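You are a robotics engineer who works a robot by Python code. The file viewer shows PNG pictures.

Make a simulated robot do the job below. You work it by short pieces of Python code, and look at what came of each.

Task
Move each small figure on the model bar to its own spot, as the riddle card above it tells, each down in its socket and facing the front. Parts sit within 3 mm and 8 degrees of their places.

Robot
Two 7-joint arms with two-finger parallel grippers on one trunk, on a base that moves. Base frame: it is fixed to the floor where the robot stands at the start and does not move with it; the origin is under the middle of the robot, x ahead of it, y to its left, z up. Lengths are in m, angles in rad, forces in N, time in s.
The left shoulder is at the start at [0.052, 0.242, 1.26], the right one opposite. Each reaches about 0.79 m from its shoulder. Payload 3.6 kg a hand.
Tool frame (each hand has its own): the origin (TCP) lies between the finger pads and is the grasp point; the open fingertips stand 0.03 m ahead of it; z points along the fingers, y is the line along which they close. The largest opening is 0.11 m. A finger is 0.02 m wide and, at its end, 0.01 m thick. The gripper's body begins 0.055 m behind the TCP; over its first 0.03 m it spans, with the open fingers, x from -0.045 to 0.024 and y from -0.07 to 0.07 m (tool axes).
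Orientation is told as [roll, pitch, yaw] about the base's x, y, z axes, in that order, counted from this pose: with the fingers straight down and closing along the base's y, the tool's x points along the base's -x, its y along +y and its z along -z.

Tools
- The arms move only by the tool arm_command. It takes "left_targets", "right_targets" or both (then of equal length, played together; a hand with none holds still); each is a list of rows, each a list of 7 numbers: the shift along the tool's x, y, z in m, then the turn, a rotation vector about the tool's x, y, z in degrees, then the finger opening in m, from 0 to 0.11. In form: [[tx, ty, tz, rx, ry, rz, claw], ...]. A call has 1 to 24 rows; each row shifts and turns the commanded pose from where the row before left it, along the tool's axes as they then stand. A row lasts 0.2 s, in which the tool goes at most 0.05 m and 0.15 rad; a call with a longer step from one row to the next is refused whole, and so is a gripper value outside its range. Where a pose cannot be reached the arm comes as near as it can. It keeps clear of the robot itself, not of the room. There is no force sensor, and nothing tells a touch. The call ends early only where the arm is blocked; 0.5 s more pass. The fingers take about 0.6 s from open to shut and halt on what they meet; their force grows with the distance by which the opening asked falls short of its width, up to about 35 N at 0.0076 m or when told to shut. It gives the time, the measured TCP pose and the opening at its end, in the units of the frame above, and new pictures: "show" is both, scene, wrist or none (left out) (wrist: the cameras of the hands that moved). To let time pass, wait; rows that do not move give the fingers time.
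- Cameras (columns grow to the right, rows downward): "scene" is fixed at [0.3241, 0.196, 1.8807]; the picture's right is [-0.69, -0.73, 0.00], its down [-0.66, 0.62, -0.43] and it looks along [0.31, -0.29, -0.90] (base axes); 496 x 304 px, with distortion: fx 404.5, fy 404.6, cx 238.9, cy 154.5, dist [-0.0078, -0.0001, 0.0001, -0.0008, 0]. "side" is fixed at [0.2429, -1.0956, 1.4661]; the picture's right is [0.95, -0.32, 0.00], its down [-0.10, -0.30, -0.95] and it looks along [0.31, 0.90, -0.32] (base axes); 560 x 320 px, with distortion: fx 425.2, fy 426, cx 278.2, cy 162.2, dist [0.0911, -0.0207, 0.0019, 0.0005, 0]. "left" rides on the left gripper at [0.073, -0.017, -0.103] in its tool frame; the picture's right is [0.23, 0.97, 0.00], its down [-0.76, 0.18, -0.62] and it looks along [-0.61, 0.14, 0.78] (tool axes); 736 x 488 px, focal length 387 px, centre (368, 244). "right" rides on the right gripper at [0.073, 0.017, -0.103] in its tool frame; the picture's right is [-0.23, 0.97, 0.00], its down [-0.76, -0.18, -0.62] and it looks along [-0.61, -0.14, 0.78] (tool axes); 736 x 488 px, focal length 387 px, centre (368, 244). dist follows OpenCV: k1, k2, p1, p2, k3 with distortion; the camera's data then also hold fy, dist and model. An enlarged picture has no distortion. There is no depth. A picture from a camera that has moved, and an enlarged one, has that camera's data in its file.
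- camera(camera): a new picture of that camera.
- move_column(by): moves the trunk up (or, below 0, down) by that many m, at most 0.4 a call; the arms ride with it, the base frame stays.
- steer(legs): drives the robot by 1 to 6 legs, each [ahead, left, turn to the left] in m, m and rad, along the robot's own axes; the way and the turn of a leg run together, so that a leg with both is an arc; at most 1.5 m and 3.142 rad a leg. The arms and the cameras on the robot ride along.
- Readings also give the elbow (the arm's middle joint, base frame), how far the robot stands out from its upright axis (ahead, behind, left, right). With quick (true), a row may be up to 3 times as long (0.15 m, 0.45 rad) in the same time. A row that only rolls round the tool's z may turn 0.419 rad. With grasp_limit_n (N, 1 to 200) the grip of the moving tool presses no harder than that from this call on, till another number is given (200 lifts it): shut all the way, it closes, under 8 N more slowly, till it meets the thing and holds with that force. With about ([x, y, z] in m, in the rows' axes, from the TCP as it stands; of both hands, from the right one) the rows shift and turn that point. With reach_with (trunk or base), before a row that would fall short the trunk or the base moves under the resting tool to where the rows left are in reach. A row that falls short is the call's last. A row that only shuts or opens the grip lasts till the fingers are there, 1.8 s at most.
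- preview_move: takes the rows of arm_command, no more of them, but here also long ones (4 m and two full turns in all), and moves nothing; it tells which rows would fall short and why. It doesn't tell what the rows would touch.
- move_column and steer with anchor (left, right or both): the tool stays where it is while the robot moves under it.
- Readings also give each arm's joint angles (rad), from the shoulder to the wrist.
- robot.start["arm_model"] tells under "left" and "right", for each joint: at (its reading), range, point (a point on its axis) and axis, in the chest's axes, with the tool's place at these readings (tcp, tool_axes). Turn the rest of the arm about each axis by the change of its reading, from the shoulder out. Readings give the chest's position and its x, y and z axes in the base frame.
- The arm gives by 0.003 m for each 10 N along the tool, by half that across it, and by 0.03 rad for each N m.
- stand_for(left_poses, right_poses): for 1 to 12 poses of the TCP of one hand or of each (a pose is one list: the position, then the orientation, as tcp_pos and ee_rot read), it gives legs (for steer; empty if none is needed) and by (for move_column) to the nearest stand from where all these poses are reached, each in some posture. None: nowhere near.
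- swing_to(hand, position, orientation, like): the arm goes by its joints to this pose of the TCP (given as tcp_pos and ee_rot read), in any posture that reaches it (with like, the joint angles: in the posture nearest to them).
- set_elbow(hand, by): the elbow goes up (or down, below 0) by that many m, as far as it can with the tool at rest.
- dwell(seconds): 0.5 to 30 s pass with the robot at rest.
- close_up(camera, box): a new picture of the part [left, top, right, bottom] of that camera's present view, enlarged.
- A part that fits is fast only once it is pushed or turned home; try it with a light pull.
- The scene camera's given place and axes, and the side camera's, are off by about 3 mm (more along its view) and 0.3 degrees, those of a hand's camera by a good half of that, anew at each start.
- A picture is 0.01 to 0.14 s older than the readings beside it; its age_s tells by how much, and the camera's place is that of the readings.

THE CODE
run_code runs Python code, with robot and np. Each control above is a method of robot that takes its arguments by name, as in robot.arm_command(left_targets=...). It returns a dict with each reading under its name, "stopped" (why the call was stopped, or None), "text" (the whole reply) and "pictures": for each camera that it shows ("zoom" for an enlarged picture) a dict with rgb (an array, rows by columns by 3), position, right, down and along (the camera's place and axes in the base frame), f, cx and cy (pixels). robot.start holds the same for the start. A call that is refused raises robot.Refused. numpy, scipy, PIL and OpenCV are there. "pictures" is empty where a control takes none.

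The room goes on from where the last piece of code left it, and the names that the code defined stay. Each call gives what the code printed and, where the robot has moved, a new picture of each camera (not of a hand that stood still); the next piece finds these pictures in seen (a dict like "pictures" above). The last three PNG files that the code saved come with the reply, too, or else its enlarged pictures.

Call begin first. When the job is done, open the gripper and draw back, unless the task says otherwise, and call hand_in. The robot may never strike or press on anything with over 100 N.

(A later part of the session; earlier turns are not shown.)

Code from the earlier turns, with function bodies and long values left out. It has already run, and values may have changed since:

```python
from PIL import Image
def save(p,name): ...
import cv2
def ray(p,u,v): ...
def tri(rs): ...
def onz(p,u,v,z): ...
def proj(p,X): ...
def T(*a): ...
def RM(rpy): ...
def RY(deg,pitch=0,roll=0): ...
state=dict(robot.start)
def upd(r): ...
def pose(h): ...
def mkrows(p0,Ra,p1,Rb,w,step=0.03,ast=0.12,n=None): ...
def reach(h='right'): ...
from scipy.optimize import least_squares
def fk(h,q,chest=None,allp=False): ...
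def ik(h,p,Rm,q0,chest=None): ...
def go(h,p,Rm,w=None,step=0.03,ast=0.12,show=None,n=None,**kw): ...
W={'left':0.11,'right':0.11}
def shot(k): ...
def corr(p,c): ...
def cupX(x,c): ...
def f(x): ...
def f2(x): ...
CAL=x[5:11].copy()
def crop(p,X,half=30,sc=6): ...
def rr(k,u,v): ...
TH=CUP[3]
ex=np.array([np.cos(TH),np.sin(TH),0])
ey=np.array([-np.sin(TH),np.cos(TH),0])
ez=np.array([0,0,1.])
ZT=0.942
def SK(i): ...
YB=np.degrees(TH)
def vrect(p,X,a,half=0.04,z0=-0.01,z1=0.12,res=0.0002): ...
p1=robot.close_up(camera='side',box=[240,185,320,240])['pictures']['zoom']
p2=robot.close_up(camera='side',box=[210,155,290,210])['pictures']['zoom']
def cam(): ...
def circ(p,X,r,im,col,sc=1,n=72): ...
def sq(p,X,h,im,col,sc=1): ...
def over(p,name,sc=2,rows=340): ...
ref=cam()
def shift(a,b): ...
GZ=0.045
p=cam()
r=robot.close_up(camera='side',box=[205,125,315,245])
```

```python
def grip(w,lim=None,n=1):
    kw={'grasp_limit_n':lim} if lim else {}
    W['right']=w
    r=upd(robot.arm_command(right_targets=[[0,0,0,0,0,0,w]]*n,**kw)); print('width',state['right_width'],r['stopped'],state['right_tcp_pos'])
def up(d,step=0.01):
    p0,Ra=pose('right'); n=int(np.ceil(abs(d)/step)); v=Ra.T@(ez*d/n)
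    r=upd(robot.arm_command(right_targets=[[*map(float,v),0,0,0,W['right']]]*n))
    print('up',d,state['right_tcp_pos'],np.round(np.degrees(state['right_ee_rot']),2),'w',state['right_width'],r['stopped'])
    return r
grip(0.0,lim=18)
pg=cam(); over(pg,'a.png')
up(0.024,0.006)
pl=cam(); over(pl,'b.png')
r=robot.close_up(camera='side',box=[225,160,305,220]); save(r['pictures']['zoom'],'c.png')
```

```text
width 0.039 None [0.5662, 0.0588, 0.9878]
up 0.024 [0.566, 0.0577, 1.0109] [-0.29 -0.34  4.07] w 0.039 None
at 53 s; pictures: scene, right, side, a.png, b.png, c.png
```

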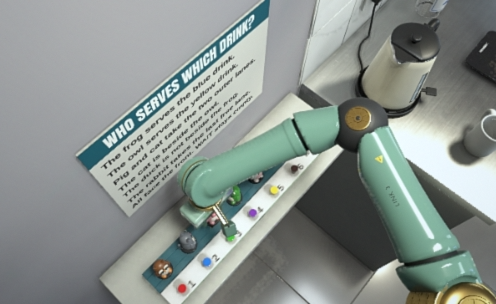

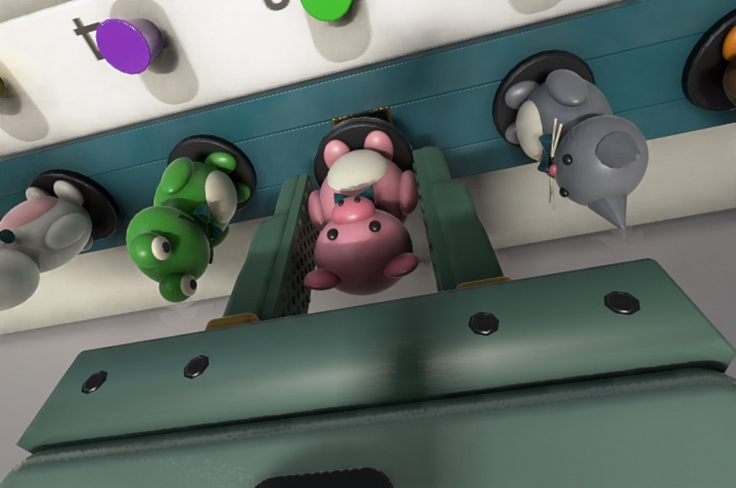

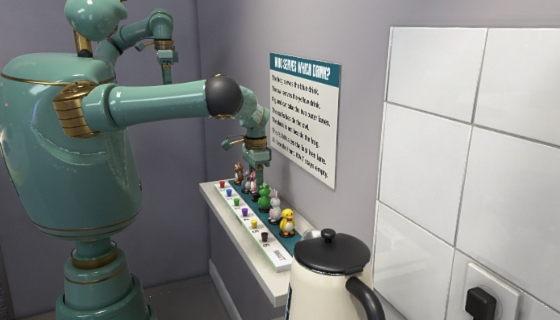

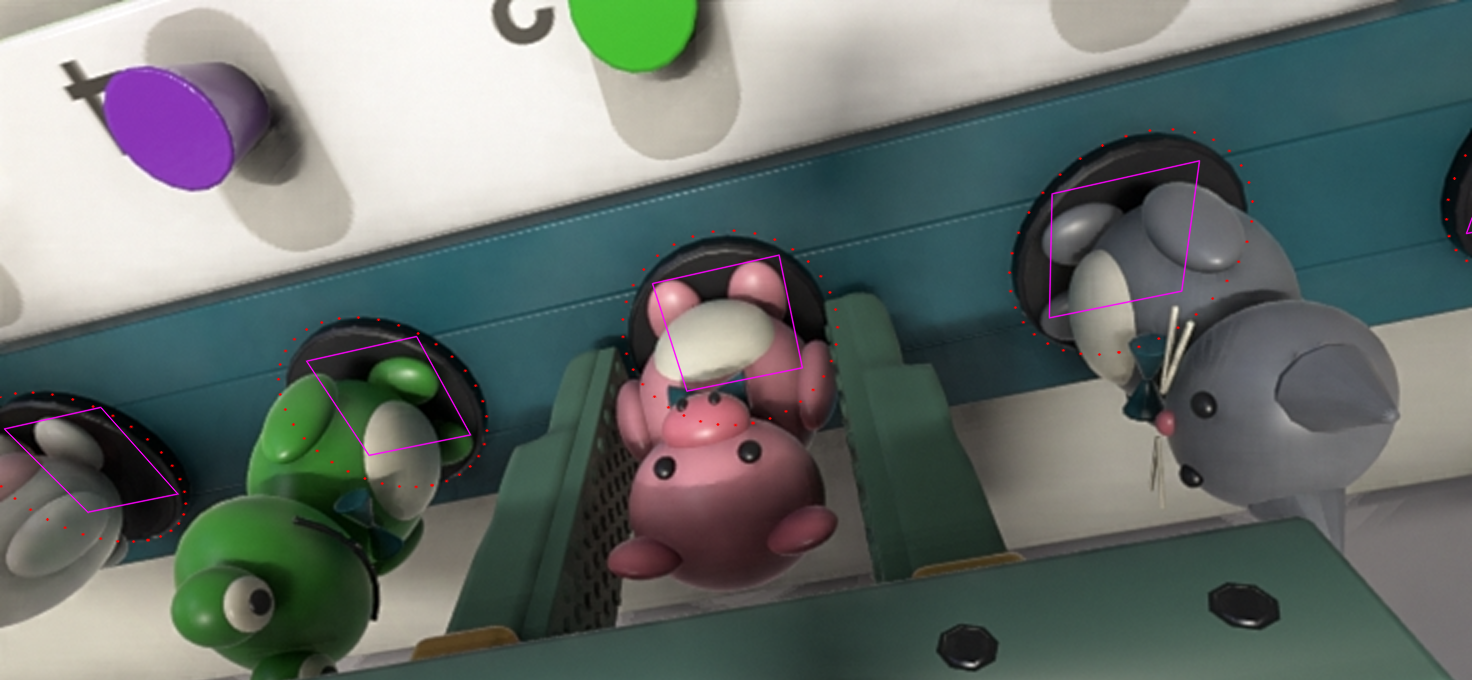

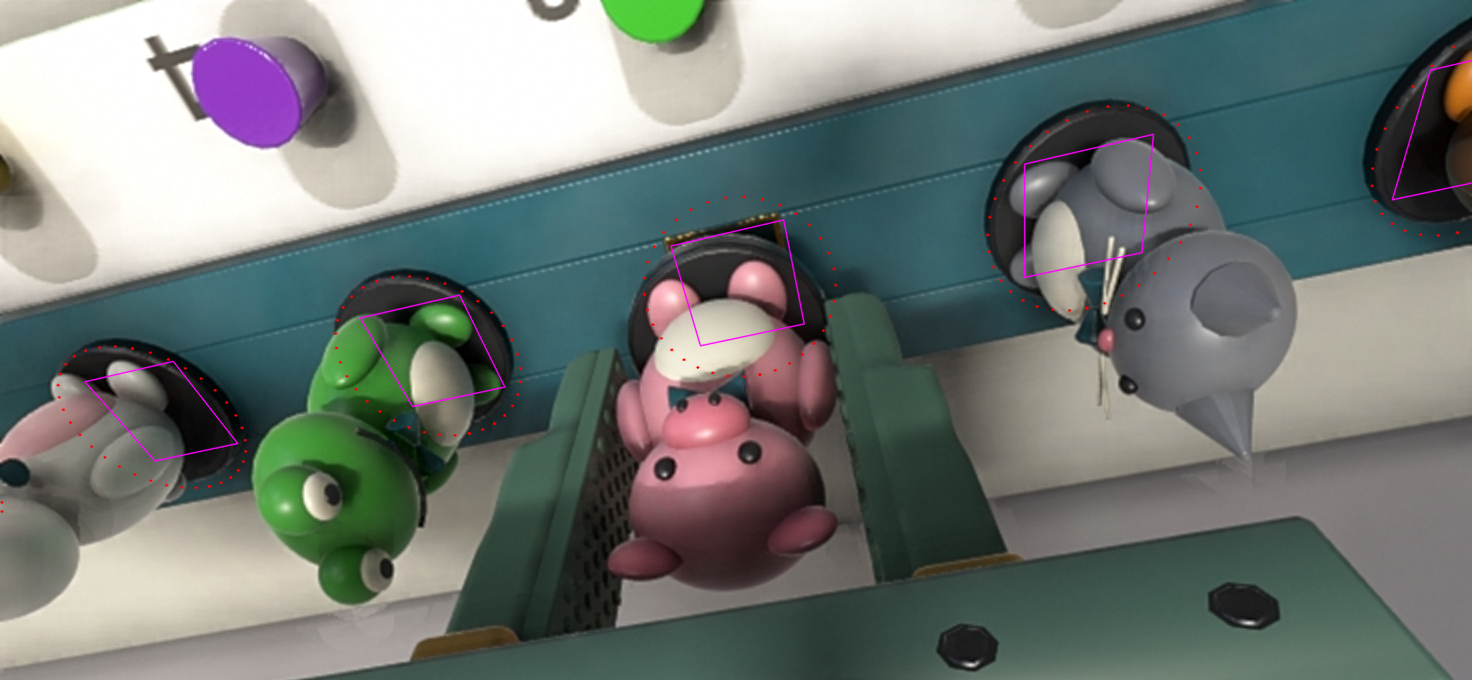

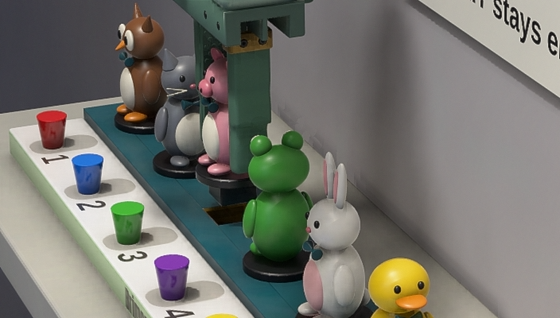

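```python
def zoomcam(box=(270,70,460,196)):
    r=upd(robot.close_up(camera='right',box=list(box))); return corr(r['pictures']['zoom'],CAL)
def samp(p,G,img):
    G=G-np.array(p['position']); d=G@np.array(p['along'])
    mu=p['cx']+p['f']*(G@np.array(p['right']))/d-.5;mv=p['cy']+p['f']*(G@np.array(p['down']))/d-.5
    return cv2.remap(img,mu.astype(np.float32),mv.astype(np.float32),cv2.INTER_LINEAR,borderMode=cv2.BORDER_REPLICATE)
def tealness(p):
    im=cv2.GaussianBlur(np.asarray(p['rgb']).astype(np.float32),(0,0),1.2)
    return ((im[...,2]+im[...,1])/2-im[...,0])/(im.mean(2)+12)
def axes():
    Rm=pose('right')[1]; a=-Rm[:,0]; k=np.round((np.arctan2(a[1],a[0])-TH)/(np.pi/2)); t=TH+k*np.pi/2
    return np.array([np.cos(t),np.sin(t),0]),np.array([-np.sin(t),np.cos(t),0])
def disc(p,X,amax=65,r0=0.0215):
    a,b=axes(); tl=tealness(p); rs=np.arange(0.0175,0.0265,0.0001); ang=np.radians(np.arange(-amax,amax+1,3))
    D=-np.cos(ang)[:,None]*a+np.sin(ang)[:,None]*b
    Pf=samp(p,X+D[:,None,:]*rs[None,:,None],tl); g=cv2.GaussianBlur(np.gradient(Pf,axis=1),(7,1),1.5)
    e=rs[g.argmax(1)]; pts=np.c_[-np.cos(ang)*e,np.sin(ang)*e]
    s=least_squares(lambda c:(np.linalg.norm(pts-c,axis=1)-r0)*1000,[0,0],loss='cauchy',f_scale=0.2)
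    s3=least_squares(lambda c:(np.linalg.norm(pts-c[:2],axis=1)-c[2])*1000,[*s.x,r0],loss='cauchy',f_scale=0.2)
    return X+s.x[0]*a+s.x[1]*b,np.median(abs(s.fun)),s3.x[2]
def rim(p,X):
    a,b=axes(); tl=tealness(p)
    xs=np.arange(-0.018,-0.008,0.0001); ys=np.arange(-0.018,0.018,0.0001)
    M=samp(p,X+xs[:,None,None]*a+ys[None,:,None]*b,tl)
    sel=(abs(ys)<0.010); pr=M[:,sel].mean(1); i=np.gradient(pr).argmin(); xf=xs[i]
    pr=np.gradient(cv2.GaussianBlur(M[i+2:i+10].mean(0)[None],(7,1),1.5)[0])
    yl=ys[np.where(ys<-0.008,pr,0).argmin()]; yr=ys[np.where(ys>0.008,pr,0).argmax()]
    return X+(xf+0.013)*a+(yl+yr)/2*b,yr-yl
def draw(p,Xs,Xd,name,r0=0.0215):
    im=np.asarray(p['rgb']).astype(np.uint8).copy()
    if Xs is not None: sq(p,Xs,0.013,im,(255,0,255))
    if Xd is not None: circ(p,Xd,r0,im,(255,0,0),n=60)
    if name: Image.fromarray(im).save(name)
    return im
def B(v): return np.round(np.array([v@ex,v@ey,v@ez])*1000,1)
pz=zoomcam(); t,Rm=pose('right')
Xd,res,rad=disc(pz,t+Rm[:,2]*GZ); Xs,wd=rim(pz,SK(3))
print('disc-tcp',B(Xd-t),res,rad,'rim-model',B(Xs-SK(3)),wd,'disc-rim',B(Xd-Xs))
draw(pz,Xs,Xd,'a.png')
for i in(2,3,4): 
    X,res,rad=disc(pg,SK(i),amax=60); print(i,B(X-SK(i)),res,rad)
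```

```text
disc-tcp [ -2.2  -3.1 -45. ] 1.252831217547925 0.018856068616985047 rim-model [-1.9 -1.   0. ] 0.02619999999999984 disc-rim [-0.1 -3.2 23.9]
2 [2.3 1.1 0. ] 0.054986077002158046 0.021206511888958664
3 [ 3.1 -0.8  0. ] 0.08581045683840952 0.020699510495464823
4 [ 2.5 -1.6  0. ] 0.11504286192173807 0.02187863123706154
at 53 s; pictures: a.png
```

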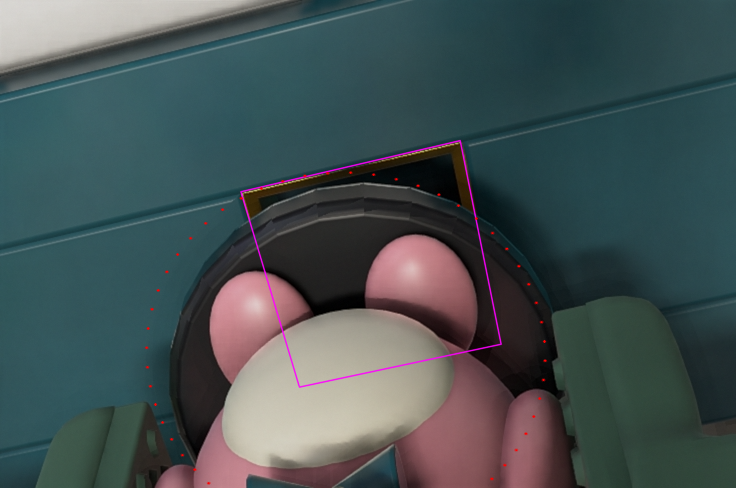

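```python
def seam(p,X,yr=((-0.048,-0.026),(0.026,0.048)),off=-0.013):
    g=np.asarray(p['rgb']).astype(np.float32).mean(2)
    xs=np.arange(off-0.004,off+0.004,0.0001); out=[]
    for y0,y1 in yr:
        ys=np.arange(y0,y1,0.0002)
        M=samp(p,X+xs[:,None,None]*ex+ys[None,:,None]*ey,g)
        pr=np.median(M,1); pr=pr-cv2.GaussianBlur(pr[None],(41,1),10)[0]
        out.append(xs[pr.argmin()]-off)
    return np.array(out)
print('seam pg',seam(pg,SK(3))*1000,'seam pl',seam(pl,SK(3))*1000,'seam zoom',seam(pz,SK(3),((-0.04,-0.026),(0.02,0.03)))*1000)
for nm,p in(('pg',pg),('pl',pl),('ref',ref)):
  for i in(2,3,4):
    if nm=='pl' and i==3: continue
    X,res,rad=disc(p,SK(i),amax=60); print(nm,i,B(X-SK(i)),np.round(seam(p,SK(i))*1000,1),round(res,2),rad)
```

```text
seam pg [0.3 0.3] seam pl [-2. -2.] seam zoom [-1.8 -1.8]
pg 2 [2.3 1.1 0. ] [0.3 0.1] 0.05 0.021206511888958664
pg 3 [ 3.1 -0.8  0. ] [0.3 0.3] 0.09 0.020699510495464823
pg 4 [ 2.5 -1.6  0. ] [0.4 0.3] 0.12 0.02187863123706154
pl 2 [ 0.1 -0.3  0. ] [-2. -2.] 0.08 0.020938066592558553
pl 4 [ 0.2 -2.2  0. ] [-1.9 -2. ] 0.1 0.021081570576885898
ref 2 [ 3.  -0.5  0. ] [0.9 0.8] 0.07 0.02078921946871283
ref 3 [ 3.3 -1.5  0. ] [1.  0.9] 0.14 0.019362200147991747
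ref 4 [ 3.3 -2.   0. ] [1.2 1. ] 0.12 0.02081965208885676
at 53 s; pictures: none, as the robot has not moved
```

```python
HD=0.0033;RD=0.021
for nm,p in(('pg',pg),('pl',pl),('ref',ref)):
  for i in(2,3,4):
    if nm=='pl' and i==3: continue
    X,res,rad=disc(p,SK(i)+HD*ez,amax=60,r0=RD); print(nm,i,B(X-SK(i)),'x-seam',round(float((X-SK(i))@ex-seam(p,SK(i)).mean())*1000,1),round(res,2),round(rad,4))
def tocam(p,X): return np.array([p['right'],p['down'],p['along']])@(X-p['position'])
def fromcam(p,c): return p['position']+np.array([p['right'],p['down'],p['along']]).T@c
HELD=tocam(pg,disc(pg,SK(3)+HD*ez,amax=60,r0=RD)[0]); print(HELD)
def measure(i,name='a.png'):
    pz=zoomcam(); Xs,wd=rim(pz,SK(i)); Xd=fromcam(pz,HELD); draw(pz,Xs,Xd,name,RD)
    d=Xs-Xd; print('rim-model',B(Xs-SK(i)),'rim width',round(wd*1000,1),'need',B(d)); return d,pz
measure(3,'b.png')
ZH=0.17
up(0.10,0.025)
go('right',SK(7)+[0,0,ZH],RY(YB),step=0.025)
go('right',SK(7)+[0,0,GZ+0.05],RY(YB),step=0.02)
go('right',SK(7)+[0,0,GZ+0.026],RY(YB),step=0.012)
d,pz=measure(7)
```

```text
pg 2 [ 0.6 -0.2  3.3] x-seam 0.4 0.05 0.0208
pg 3 [ 1.4 -0.3  3.3] x-seam 1.1 0.1 0.0203
pg 4 [0.7 0.6 3.3] x-seam 0.4 0.17 0.022
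pl 2 [-1.4 -1.4  3.3] x-seam 0.6 0.08 0.0205
pl 4 [-1.4 -0.4  3.3] x-seam 0.6 0.12 0.0208
ref 2 [ 1.7 -1.4  3.3] x-seam 0.8 0.07 0.0205
ref 3 [ 1.9 -1.2  3.3] x-seam 1.0 0.14 0.0193
ref 4 [ 2.  -0.5  3.3] x-seam 0.9 0.11 0.0206
[-0.0012 -0.0305  0.1603]
rim-model [-1.9 -1.   0. ] rim width 26.2 need [ -1.2   1.  -27. ]
up 0.1 [0.5669, 0.0581, 1.1099] [-0.29 -0.34  3.95] w 0.039 None
right at [ 0.5894 -0.2528  1.1104] err mm [ 1.2 -0.4 -1.6] rot [0.  0.  4.2] w 0.039 q [ 2.01  1.08 -1.97  1.42  2.32 -1.82  0.81]
right at [ 0.5874 -0.2511  1.0377] err mm [-0.8  1.3  0.7] rot [0.  0.2 4.5] w 0.039 q [ 1.86  1.08 -1.96  1.44  2.19 -1.64  0.74]
right at [ 0.5869 -0.2522  1.0141] err mm [-1.3  0.2  1.1] rot [0.1 0.1 4.1] w 0.039 q [ 1.81  1.08 -1.96  1.42  2.15 -1.58  0.72]
rim-model [-1.  -0.1  0. ] rim width 26.3 need [  0.2   0.4 -30.4]
at 59 s; pictures: scene, right, side, b.png, a.png
```

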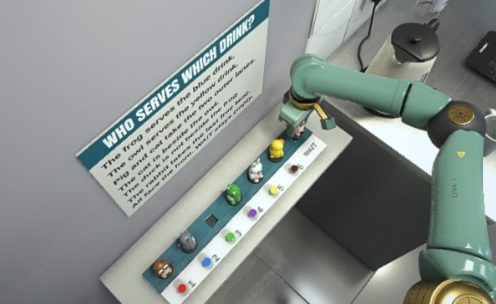

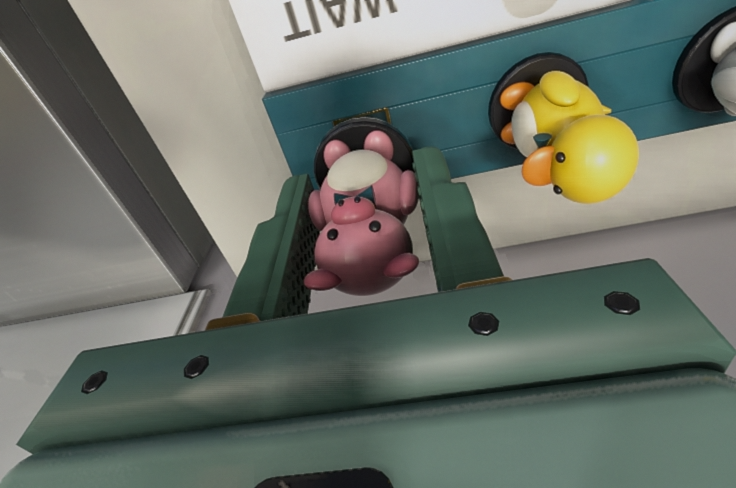

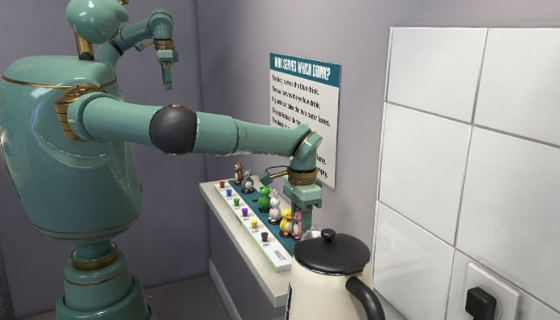

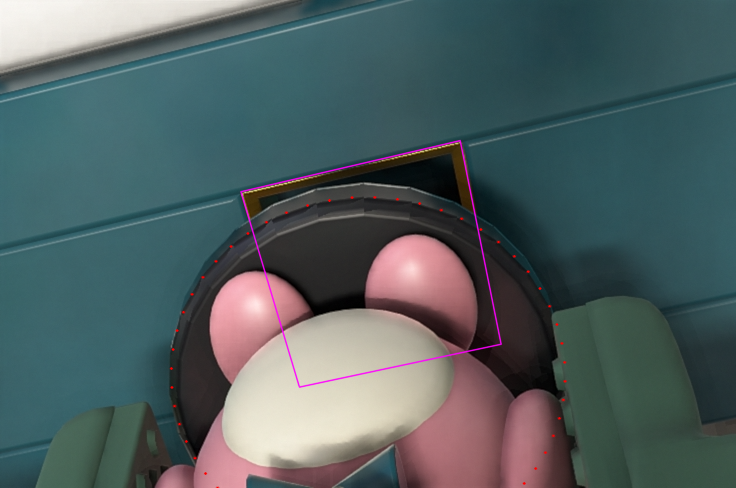

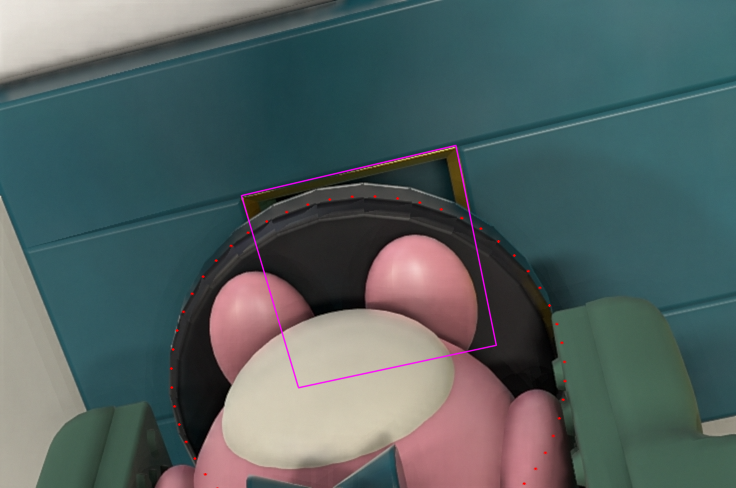

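```python
def rel(v,step=0.005):
    p0,Ra=pose('right'); v=np.array(v,float); n=max(1,int(np.ceil(np.linalg.norm(v)/step))); u=Ra.T@(v/n)
    r=upd(robot.arm_command(right_targets=[[*map(float,u),0,0,0,W['right']]]*n))
    print('rel',B(v),'->',state['right_tcp_pos'],np.round(np.degrees(state['right_ee_rot']),2),'w',state['right_width'],r['stopped'])
    return r
def slip(a,b):
    out=[]
    for (y0,y1,x0,x1) in((140,195,330,400),(205,275,330,400)):
        g=lambda p:cv2.GaussianBlur(cv2.cvtColor(np.asarray(p['rgb']).astype(np.uint8),cv2.COLOR_RGB2GRAY),(0,0),0.8)[y0:y1,x0:x1].astype(np.float32)
        Wm=np.eye(2,3,dtype=np.float32)
        try: cv2.findTransformECC(g(a),g(b),Wm,cv2.MOTION_TRANSLATION); out+=list(Wm[:,2])
        except Exception: out+=[99,99]
    return np.round(out,1)
p0=cam(); print('slip since grasp',slip(pg,p0))
rel(0.0007*ex+0.0004*ey-0.008*ez)
rel(-0.010*ez,0.004); p=cam(); s=slip(p0,p); print('slip',s)
if abs(s).max()<3:
    rel(-0.009*ez,0.003); p=cam(); print('slip',slip(p0,p),'seam',seam(p,SK(7),((0.026,0.048),)))
over(p,'a.png')
r=robot.close_up(camera='side',box=[255,190,335,250]); save(r['pictures']['zoom'],'c.png')
```

```text
slip since grasp [0.6 0.  0.9 1.3]
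rel [ 0.7  0.4 -8. ] -> [0.5901, -0.2527, 1.0077] [0.06 0.11 4.07] w 0.039 None
rel [  0.   0. -10.] -> [0.5884, -0.2528, 0.9971] [0.06 0.11 4.07] w 0.039 None
slip [ 0.   0.2 -0.   0.1]
rel [ 0.  0. -9.] -> [0.589, -0.2516, 0.9878] [-0.06  0.11  4.18] w 0.039 None
slip [ 0.   0.4 -0.   0.1] seam [-0.0009]
at 62 s; pictures: scene, right, side, a.png, c.png
```

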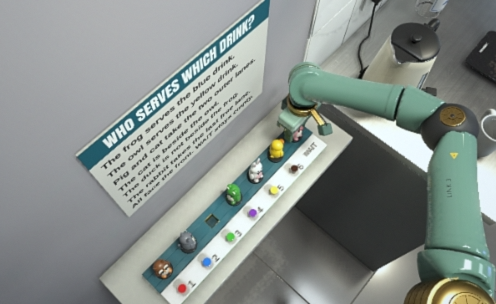

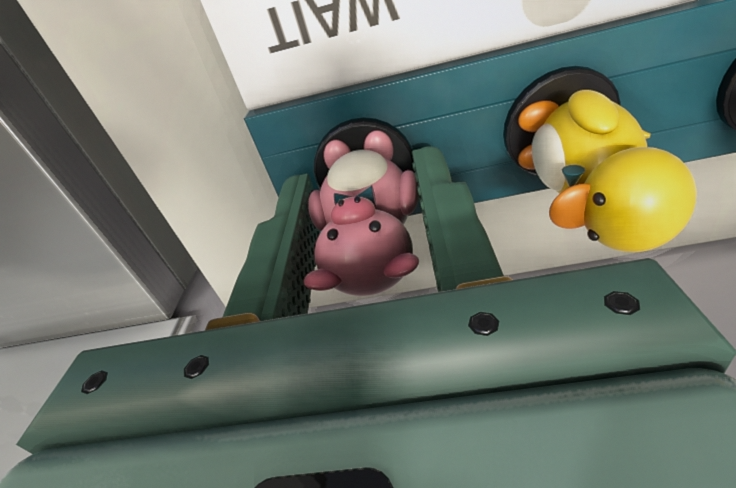

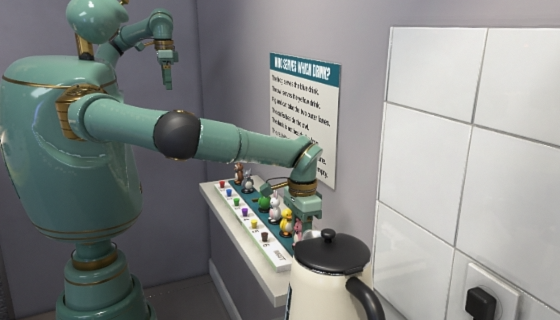

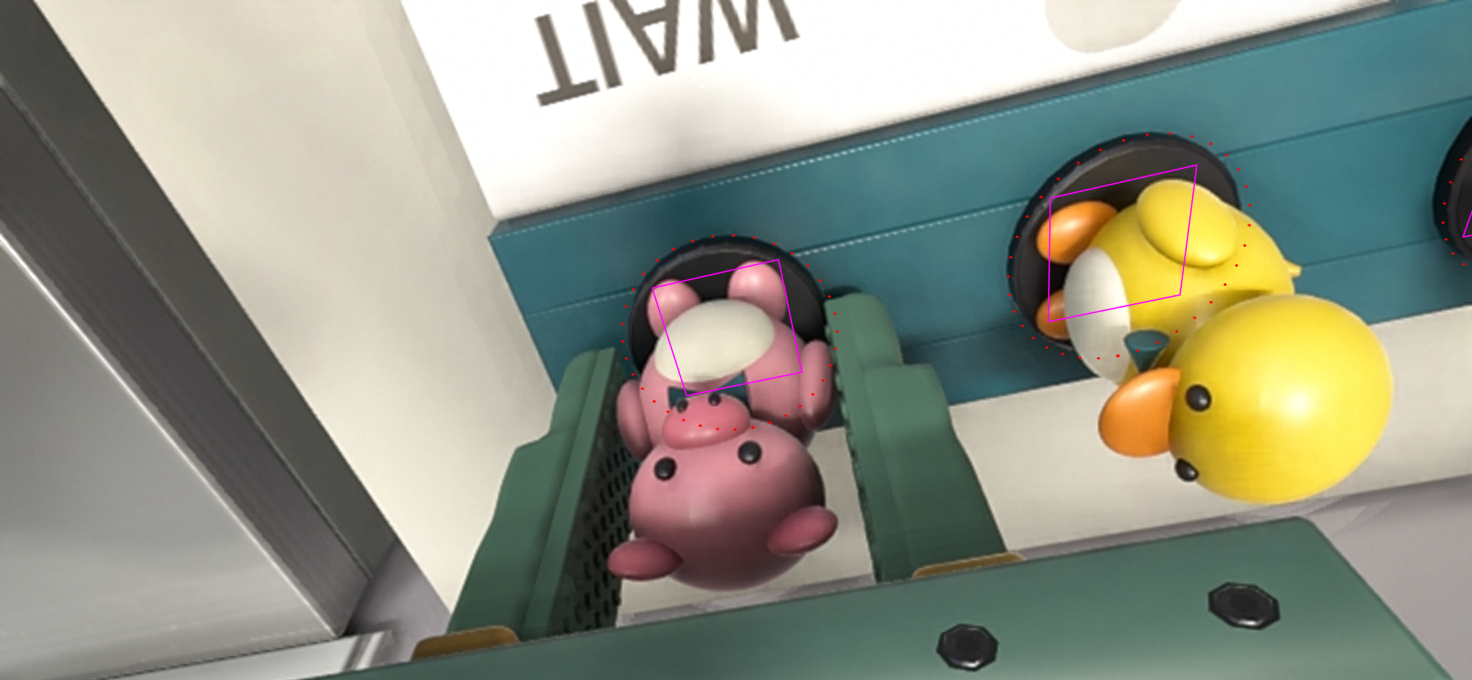

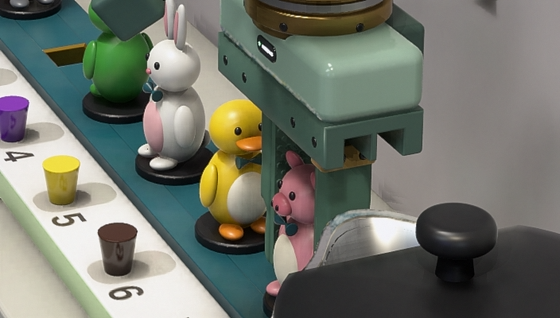

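```python
OPEN=0.06
def release():
    a=cam(); grip(OPEN,n=1); b=cam(); print('drop on release px',slip(a,b)); up(0.04,0.012); up(0.07,0.025)
def approach(i,yaw=0,gz=GZ,name='a.png'):
    go('right',SK(i)+[0,0,0.155],RY(YB+yaw),w=OPEN,ast=0.13)
    go('right',SK(i)+[0,0,0.10],RY(YB+yaw),step=0.02)
    go('right',SK(i)+[0,0,gz],RY(YB+yaw),step=0.012)
    p=cam(); over(p,name); t=pose('right')[0]
    X,res,rad=disc(p,SK(i)+HD*ez,amax=60,r0=RD); print('disc-tcp',B(X-t),round(res,2)); return X-t
release()
r=robot.close_up(camera='scene',box=[235,115,325,195]); save(r['pictures']['zoom'],'b.png')
GR=0.048
e=approach(5,gz=GR)
r=robot.close_up(camera='side',box=[235,170,325,240]); save(r['pictures']['zoom'],'c.png')
```

```text
width 0.0602 None [0.5892, -0.2518, 0.9875]
drop on release px [-0.  -3.1 -0.3 -4.1]
up 0.04 [0.5887, -0.2519, 1.0282] [0.06 0.11 4.07] w 0.0602 None
up 0.07 [0.5878, -0.2513, 1.0973] [0.06 0.11 4.18] w 0.0602 None
right at [ 0.5789 -0.0983  1.0965] err mm [ 2.  -1.5 -0.5] rot [-0.1 -0.1  4.1] w 0.0602 q [ 1.98  0.88 -1.95  1.7   2.27 -1.7   1.22]
right at [ 0.5775 -0.0973  1.0426] err mm [ 0.6 -0.5  0.6] rot [ 0.  -0.1  4.1] w 0.0602 q [ 1.85  0.88 -1.95  1.7   2.14 -1.59  1.18]
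right at [ 0.5771 -0.0953  0.9904] err mm [0.2 1.5 0.4] rot [ 0.  -0.1  4.1] w 0.0602 q [ 1.73  0.86 -1.95  1.67  2.02 -1.47  1.15]
disc-tcp [ -0.7  -1.3 -45.1] 0.19
at 69 s; pictures: scene, right, side, b.png, a.png, c.png
```

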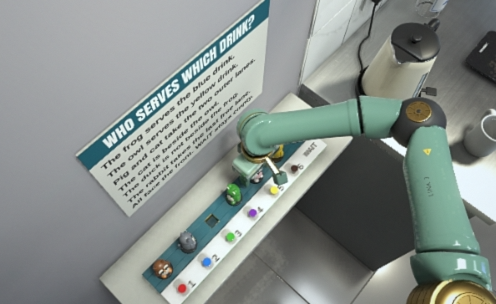

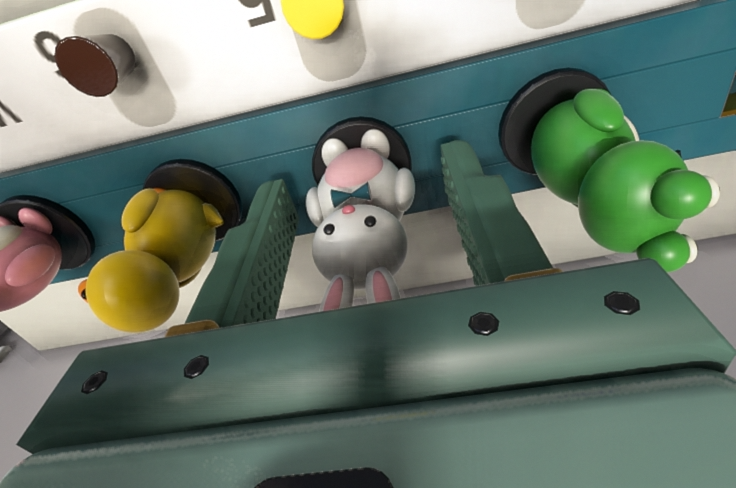

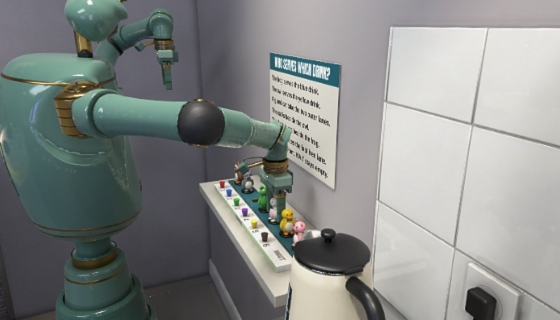

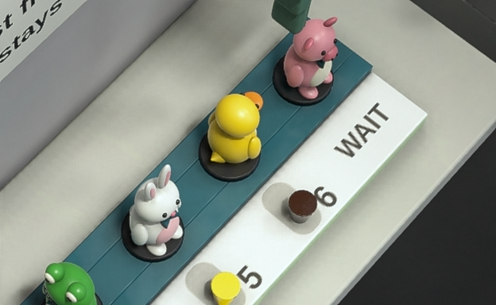

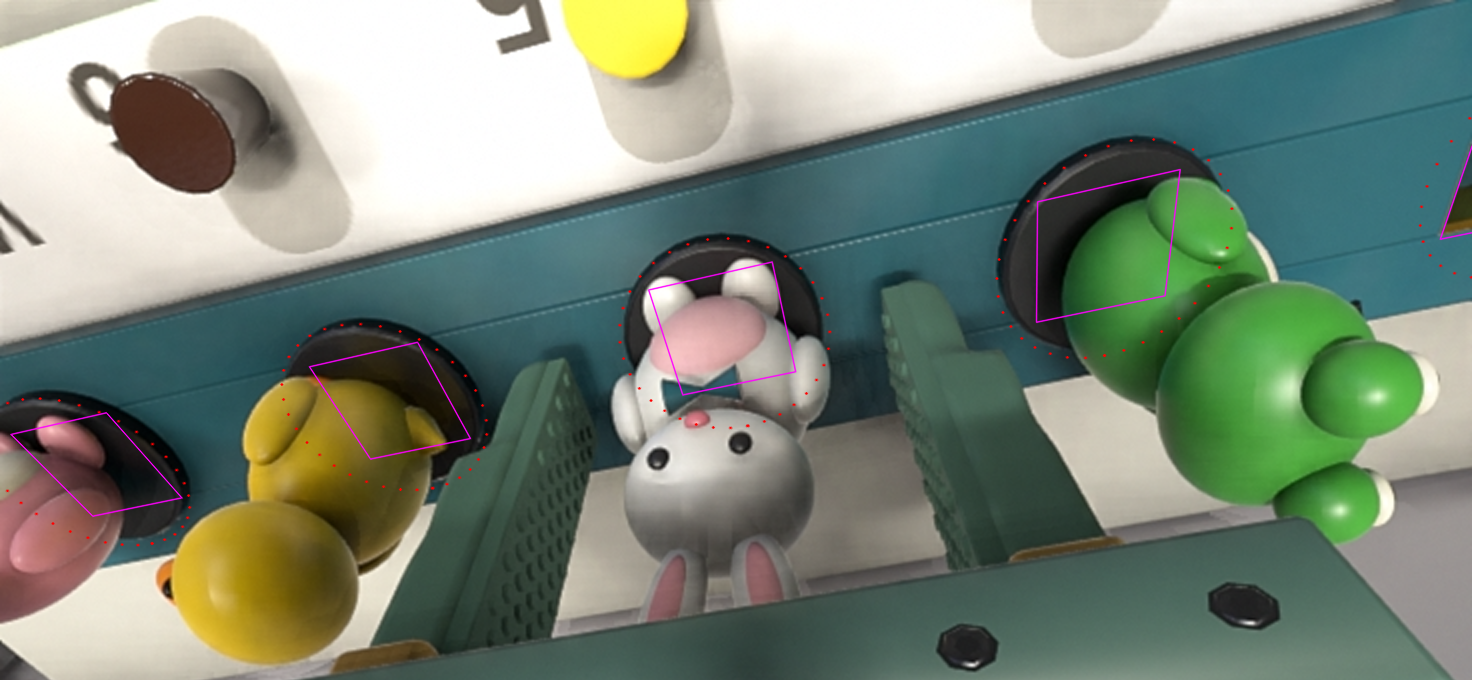

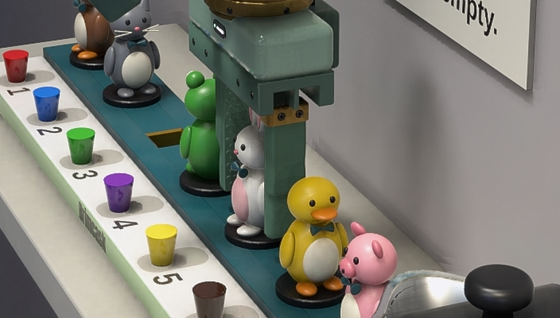

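```python
def pick(i,e=None):
    global HELD,pg,ZG
    if e is not None and np.hypot(*e[:2])>0.001: rel([e[0],e[1],0])
    a=cam(); grip(0.0,lim=18); pg=cam(); print('shift on grip px',slip(a,pg))
    assert 0.034<state['right_width']<0.045
    X,res,rad=disc(pg,SK(i)+HD*ez,amax=60,r0=RD); HELD=tocam(pg,X-0.0006*axes()[0]); t=pose('right')[0]; ZG=t[2]-ZT
    print('held: disc-tcp',B(X-t),round(res,2),'ZG',ZG)
    up(0.024,0.006); p=cam(); s=slip(pg,p); print('slip on lift',s)
    return s
def carry(j,yaw=0):
    up(0.10,0.025)
    go('right',SK(j)+[0,0,ZH],RY(YB+yaw),step=0.025,ast=0.11)
    go('right',SK(j)+[0,0,ZG+0.06],RY(YB+yaw),step=0.02)
    go('right',SK(j)+[0,0,ZG+0.028],RY(YB+yaw),step=0.012)
    print('slip since grasp',slip(pg,cam()))
    return measure(j)[0]
s=pick(5,e)
if abs(s).max()<3: d=carry(3)
```

```text
rel [-0.7 -1.3  0. ] -> [0.5761, -0.0969, 0.9894] [ 0.11 -0.11  4.13] w 0.0602 None
width 0.0392 None [0.5757, -0.0969, 0.9897]
shift on grip px [-0.2 -0.9 -0.2 -1.3]
held: disc-tcp [  0.5   0.7 -44.4] 0.18 ZG 0.047700000000000076
up 0.024 [0.5764, -0.0971, 1.0131] [0.11 0.   4.13] w 0.0392 None
slip on lift [ 0.1 -0.4 -0.  -0.1]
up 0.1 [0.5765, -0.0969, 1.1128] [0.06 0.06 3.95] w 0.0392 None
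right at [0.5659 0.0582 1.1121] err mm [ 0.2 -0.6  0.1] rot [0.  0.1 4. ] w 0.0392 q [ 1.99  0.52 -1.91  1.7   2.34 -1.64  1.53]
right at [0.5644 0.0593 1.0494] err mm [-1.3  0.5 -0.3] rot [0.  0.1 4.5] w 0.0392 q [ 1.86  0.51 -1.94  1.7   2.17 -1.54  1.51]
right at [0.5675 0.0593 1.019 ] err mm [1.8 0.5 1.3] rot [-0.1  0.1  4. ] w 0.0392 q [ 1.8   0.5  -1.95  1.68  2.1  -1.49  1.5 ]
slip since grasp [ 0.2 -0.5  0.  -0.3]
rim-model [0.9 1.  0. ] rim width 26.2 need [ -1.7   0.4 -31.2]
at 78 s; pictures: scene, right, side, a.png
```

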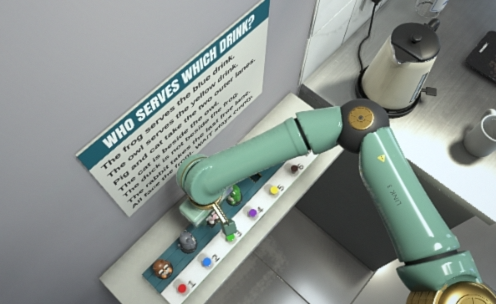

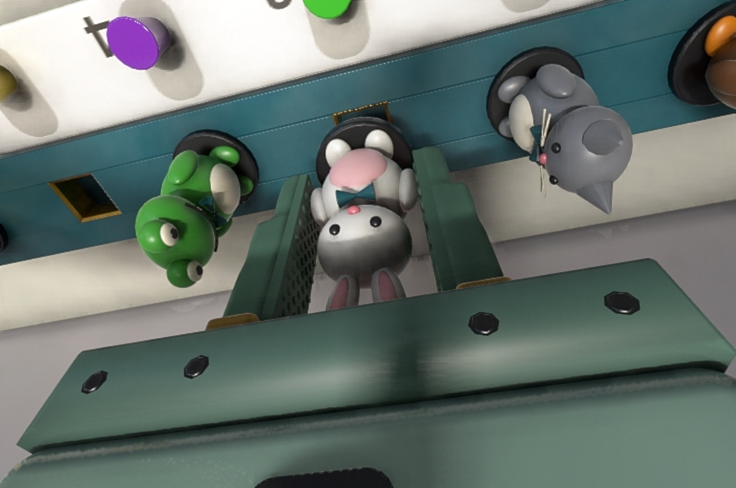

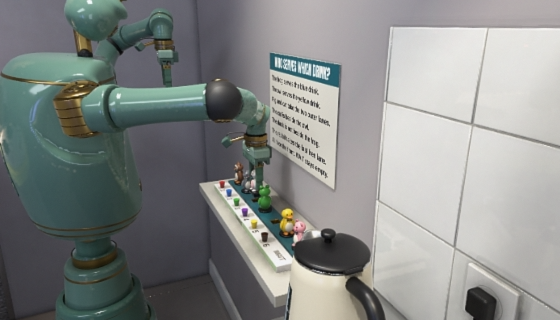

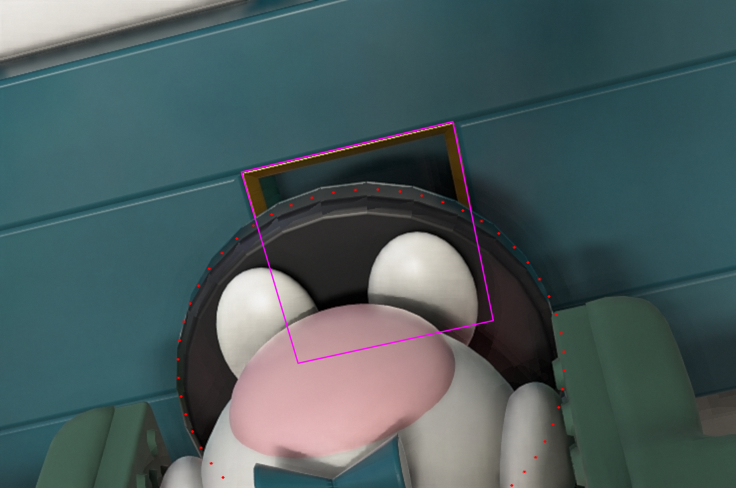

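```python
def insert(j,d):
    p0=cam()
    rel([d[0],d[1],-0.005]); d,_=measure(j,None)
    if np.hypot(*d[:2])>0.0025: print('not aligned'); return False
    rel([d[0],d[1],-0.004])
    z=pose('right')[0][2]; rel([0,0,ZT+ZG+0.007-z],0.004); p=cam(); s=slip(p0,p); print('slip',s)
    if abs(s).max()>3: over(p,'a.png'); return False
    z=pose('right')[0][2]; rel([0,0,ZT+ZG-0.0015-z],0.003); p=cam(); s=slip(p0,p); print('slip',s)
    over(p,'a.png'); return abs(s).max()<4
ok=insert(3,d); print(ok)
r=robot.close_up(camera='side',box=[225,160,305,220]); save(r['pictures']['zoom'],'c.png')
```

```text
rel [-1.7  0.4 -5. ] -> [0.5655, 0.0589, 1.0113] [-0.06  0.17  3.95] w 0.0392 None
rim-model [0.3 0.8 0. ] rim width 26.4 need [  0.2  -0.7 -26.8]
rel [ 0.2 -0.7 -4. ] -> [0.5659, 0.0583, 1.0084] [-0.06  0.06  3.95] w 0.0392 None
rel [  0.    0.  -11.7] -> [0.5655, 0.057, 0.9985] [-0.06  0.06  3.95] w 0.0392 None
slip [-0.   0.1 -0.1 -0.1]
rel [  0.    0.  -10.3] -> [0.5656, 0.059, 0.9896] [-0.06  0.06  3.95] w 0.0392 None
slip [-0.1  0.3 -0.2 -0.2]
True
at 82 s; pictures: scene, right, side, a.png, c.png
```

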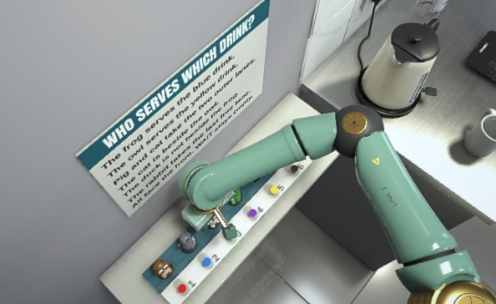

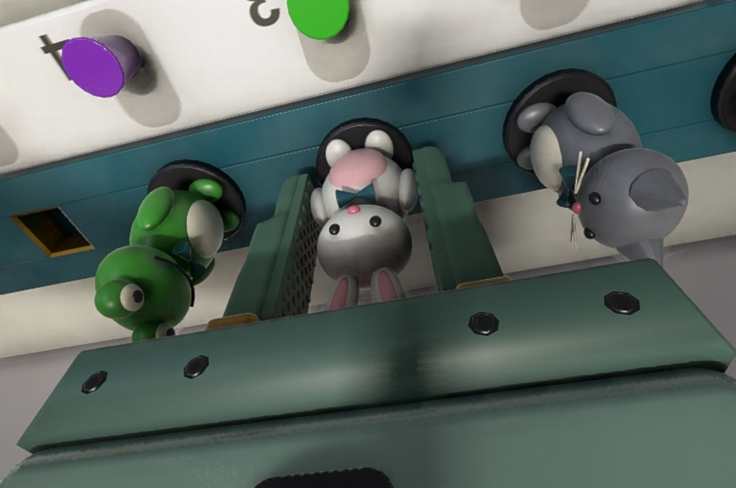

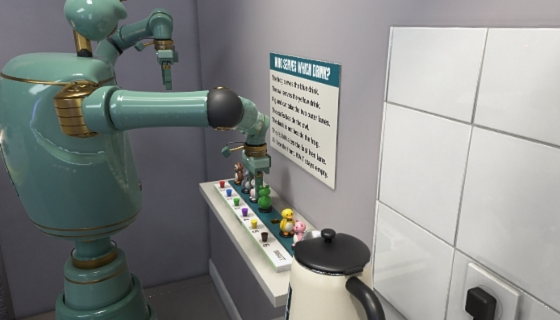

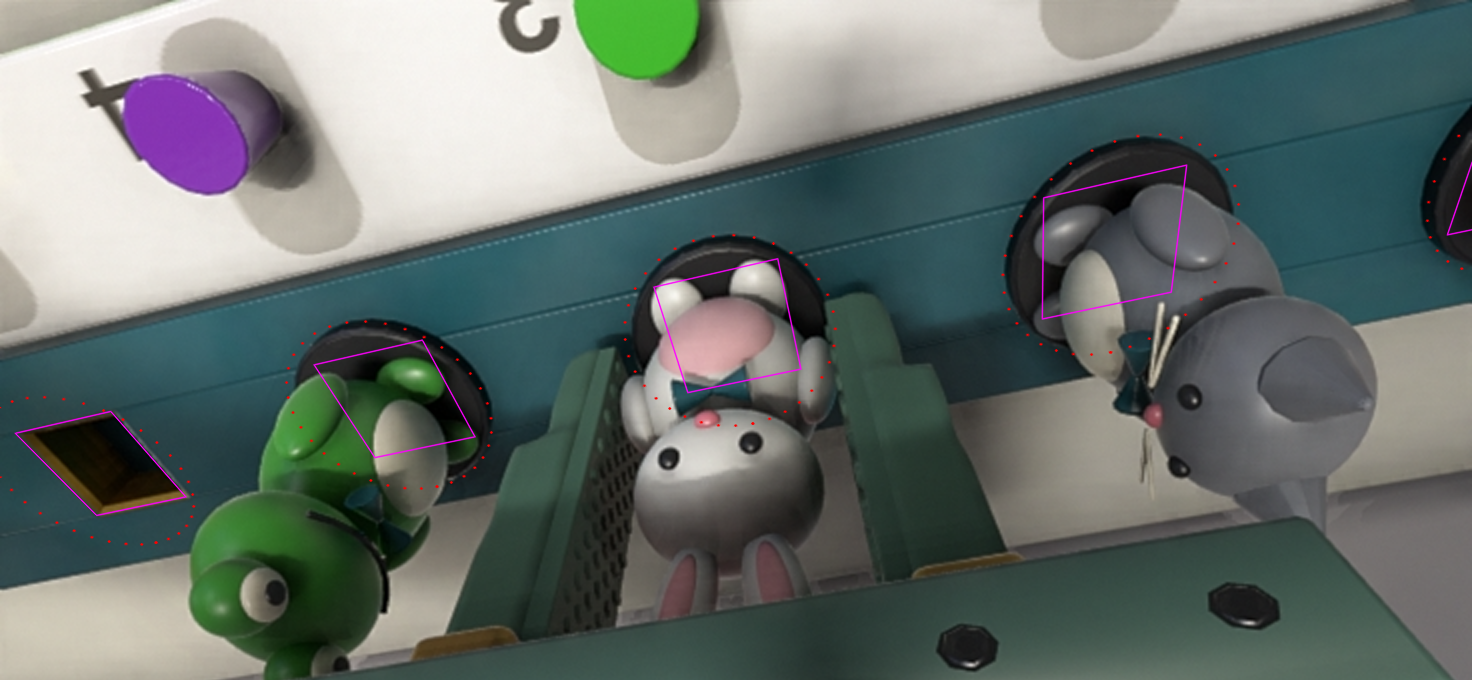

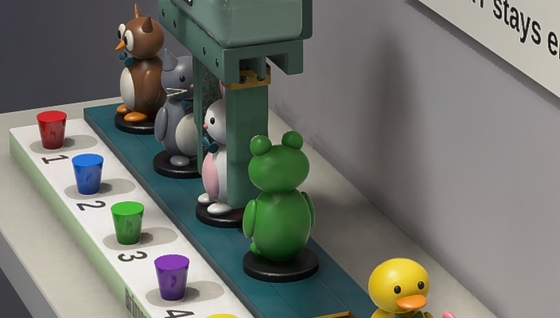

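```python
release()
e=approach(1)
r=robot.close_up(camera='side',box=[210,150,300,220]); save(r['pictures']['zoom'],'c.png')
```

```text
width 0.0602 None [0.5654, 0.0583, 0.9875]
drop on release px [ 0.2  3.  -0.1  4.6]
up 0.04 [0.5663, 0.0574, 1.0262] [-0.06  0.06  3.95] w 0.0602 None
up 0.07 [0.5666, 0.0593, 1.097] [-0.06  0.06  3.95] w 0.0602 None
right at [0.5527 0.2137 1.0994] err mm [-1.7 -0.7  2.4] rot [-0.1  0.2  4. ] w 0.0602 q [ 1.93  0.08 -1.87  1.43  2.37 -1.61  1.68]
right at [0.5551 0.2128 1.0392] err mm [ 0.7 -1.6 -2.8] rot [ 0.3 -0.2  4.5] w 0.0602 q [ 1.82  0.07 -1.91  1.43  2.22 -1.51  1.65]
right at [0.5551 0.2153 0.9884] err mm [0.7 0.9 1.4] rot [0.  0.3 4.1] w 0.0602 q [ 1.71  0.04 -1.95  1.37  2.13 -1.44  1.64]
disc-tcp [ -0.4  -2.4 -43.1] 0.2
at 89 s; pictures: scene, right, side, a.png, c.png
```

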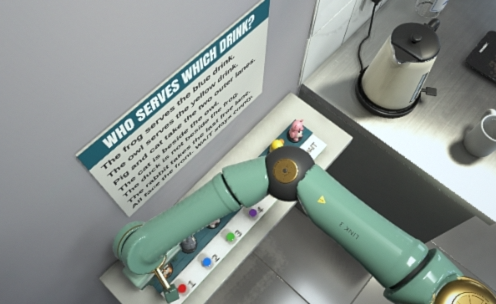

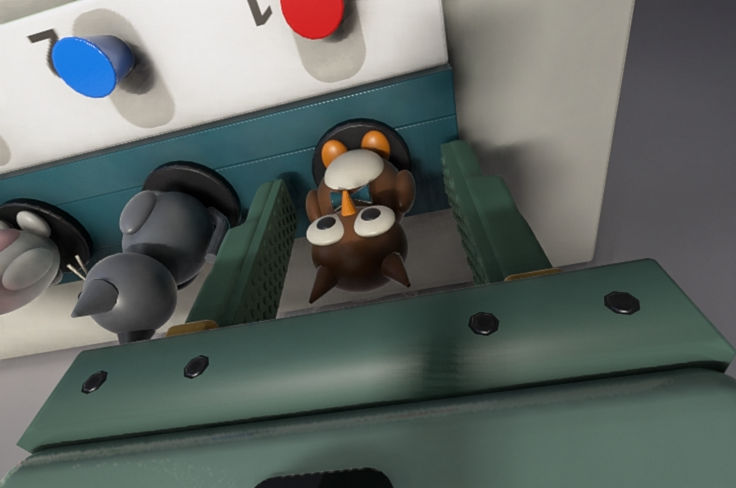

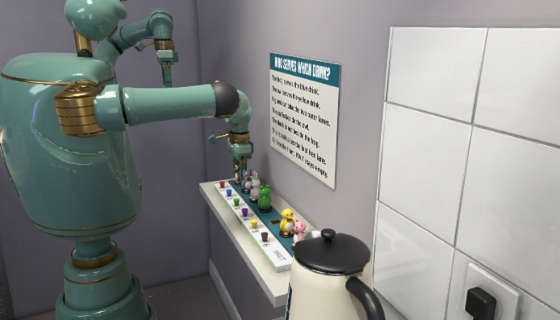

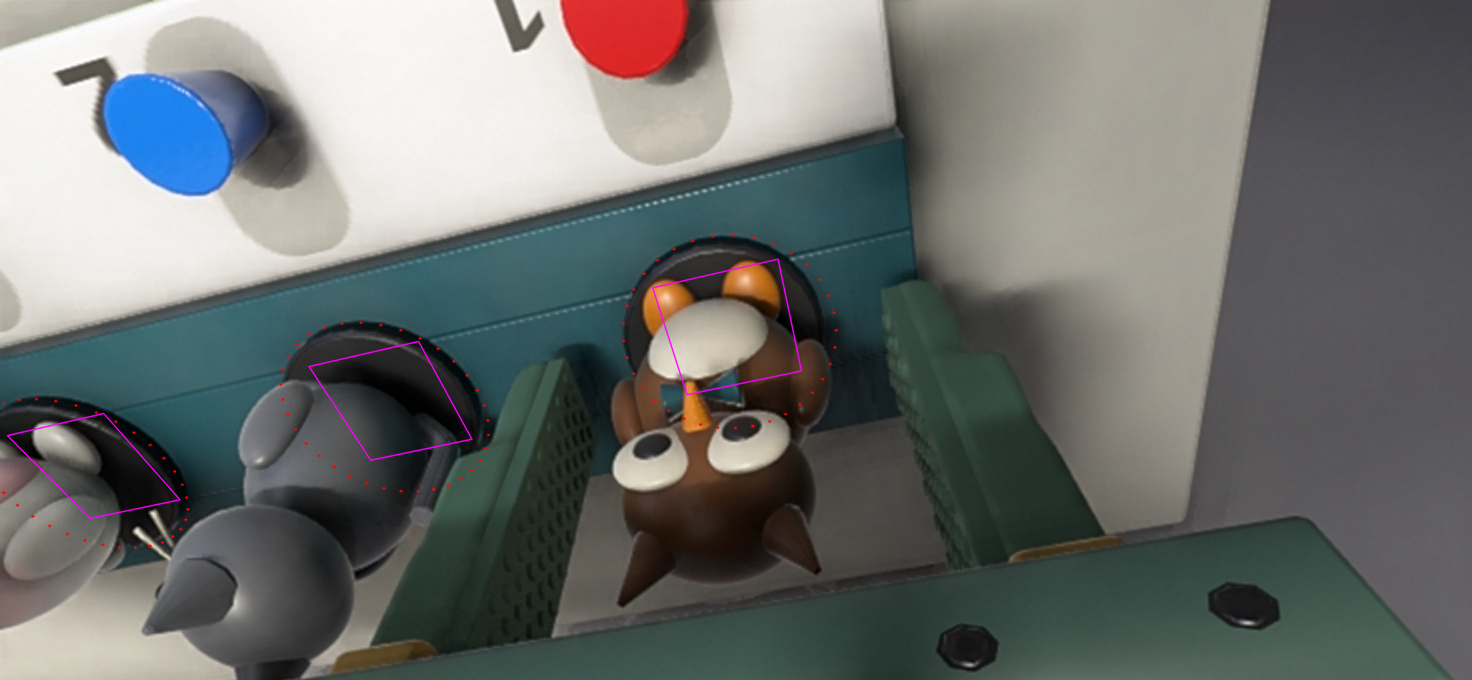

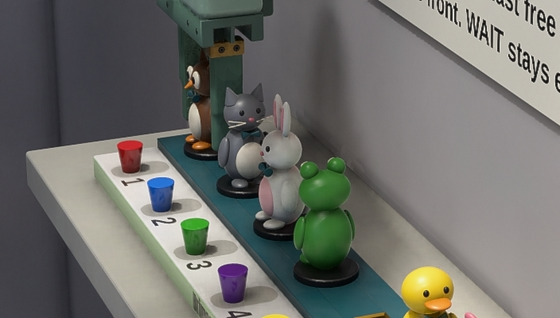

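```python
e[1]+=0.0007
s=pick(1,e)
if abs(s).max()<3: d=carry(5)
```

```text
rel [-0.4 -1.7  0. ] -> [0.555, 0.214, 0.9884] [0.   0.17 4.07] w 0.0602 None
width 0.0392 None [0.5546, 0.214, 0.9881]
shift on grip px [-1.3  1.5 -2.4  2.2]
held: disc-tcp [  1.2  -0.2 -42.8] 0.15 ZG 0.04610000000000003
up 0.024 [0.5544, 0.2131, 1.0118] [-0.34 -0.17  4.01] w 0.0392 None
slip on lift [-0.  -0.2  0.   0.1]
up 0.1 [0.5546, 0.2135, 1.1113] [-0.34 -0.06  4.01] w 0.0392 None
right at [ 0.5774 -0.0943  1.1112] err mm [ 0.5  2.5 -0.8] rot [ 0.2 -0.1  4. ] w 0.0392 q [ 1.97  0.89 -1.89  1.7   2.3  -1.77  1.25]
right at [ 0.5767 -0.0988  1.0482] err mm [-0.2 -2.   0.1] rot [ 0.2 -0.1  4. ] w 0.0392 q [ 1.83  0.9  -1.89  1.71  2.14 -1.63  1.2 ]
right at [ 0.5759 -0.0979  1.0151] err mm [-1.  -1.1 -1. ] rot [0.2 0.  4.5] w 0.0392 q [ 1.75  0.88 -1.89  1.69  2.07 -1.57  1.17]
slip since grasp [ 0.5 -0.5  0.3 -0. ]
rim-model [0.4 0.2 0. ] rim width 26.4 need [  0.9   0.3 -31. ]
at 99 s; pictures: scene, right, side, a.png
```

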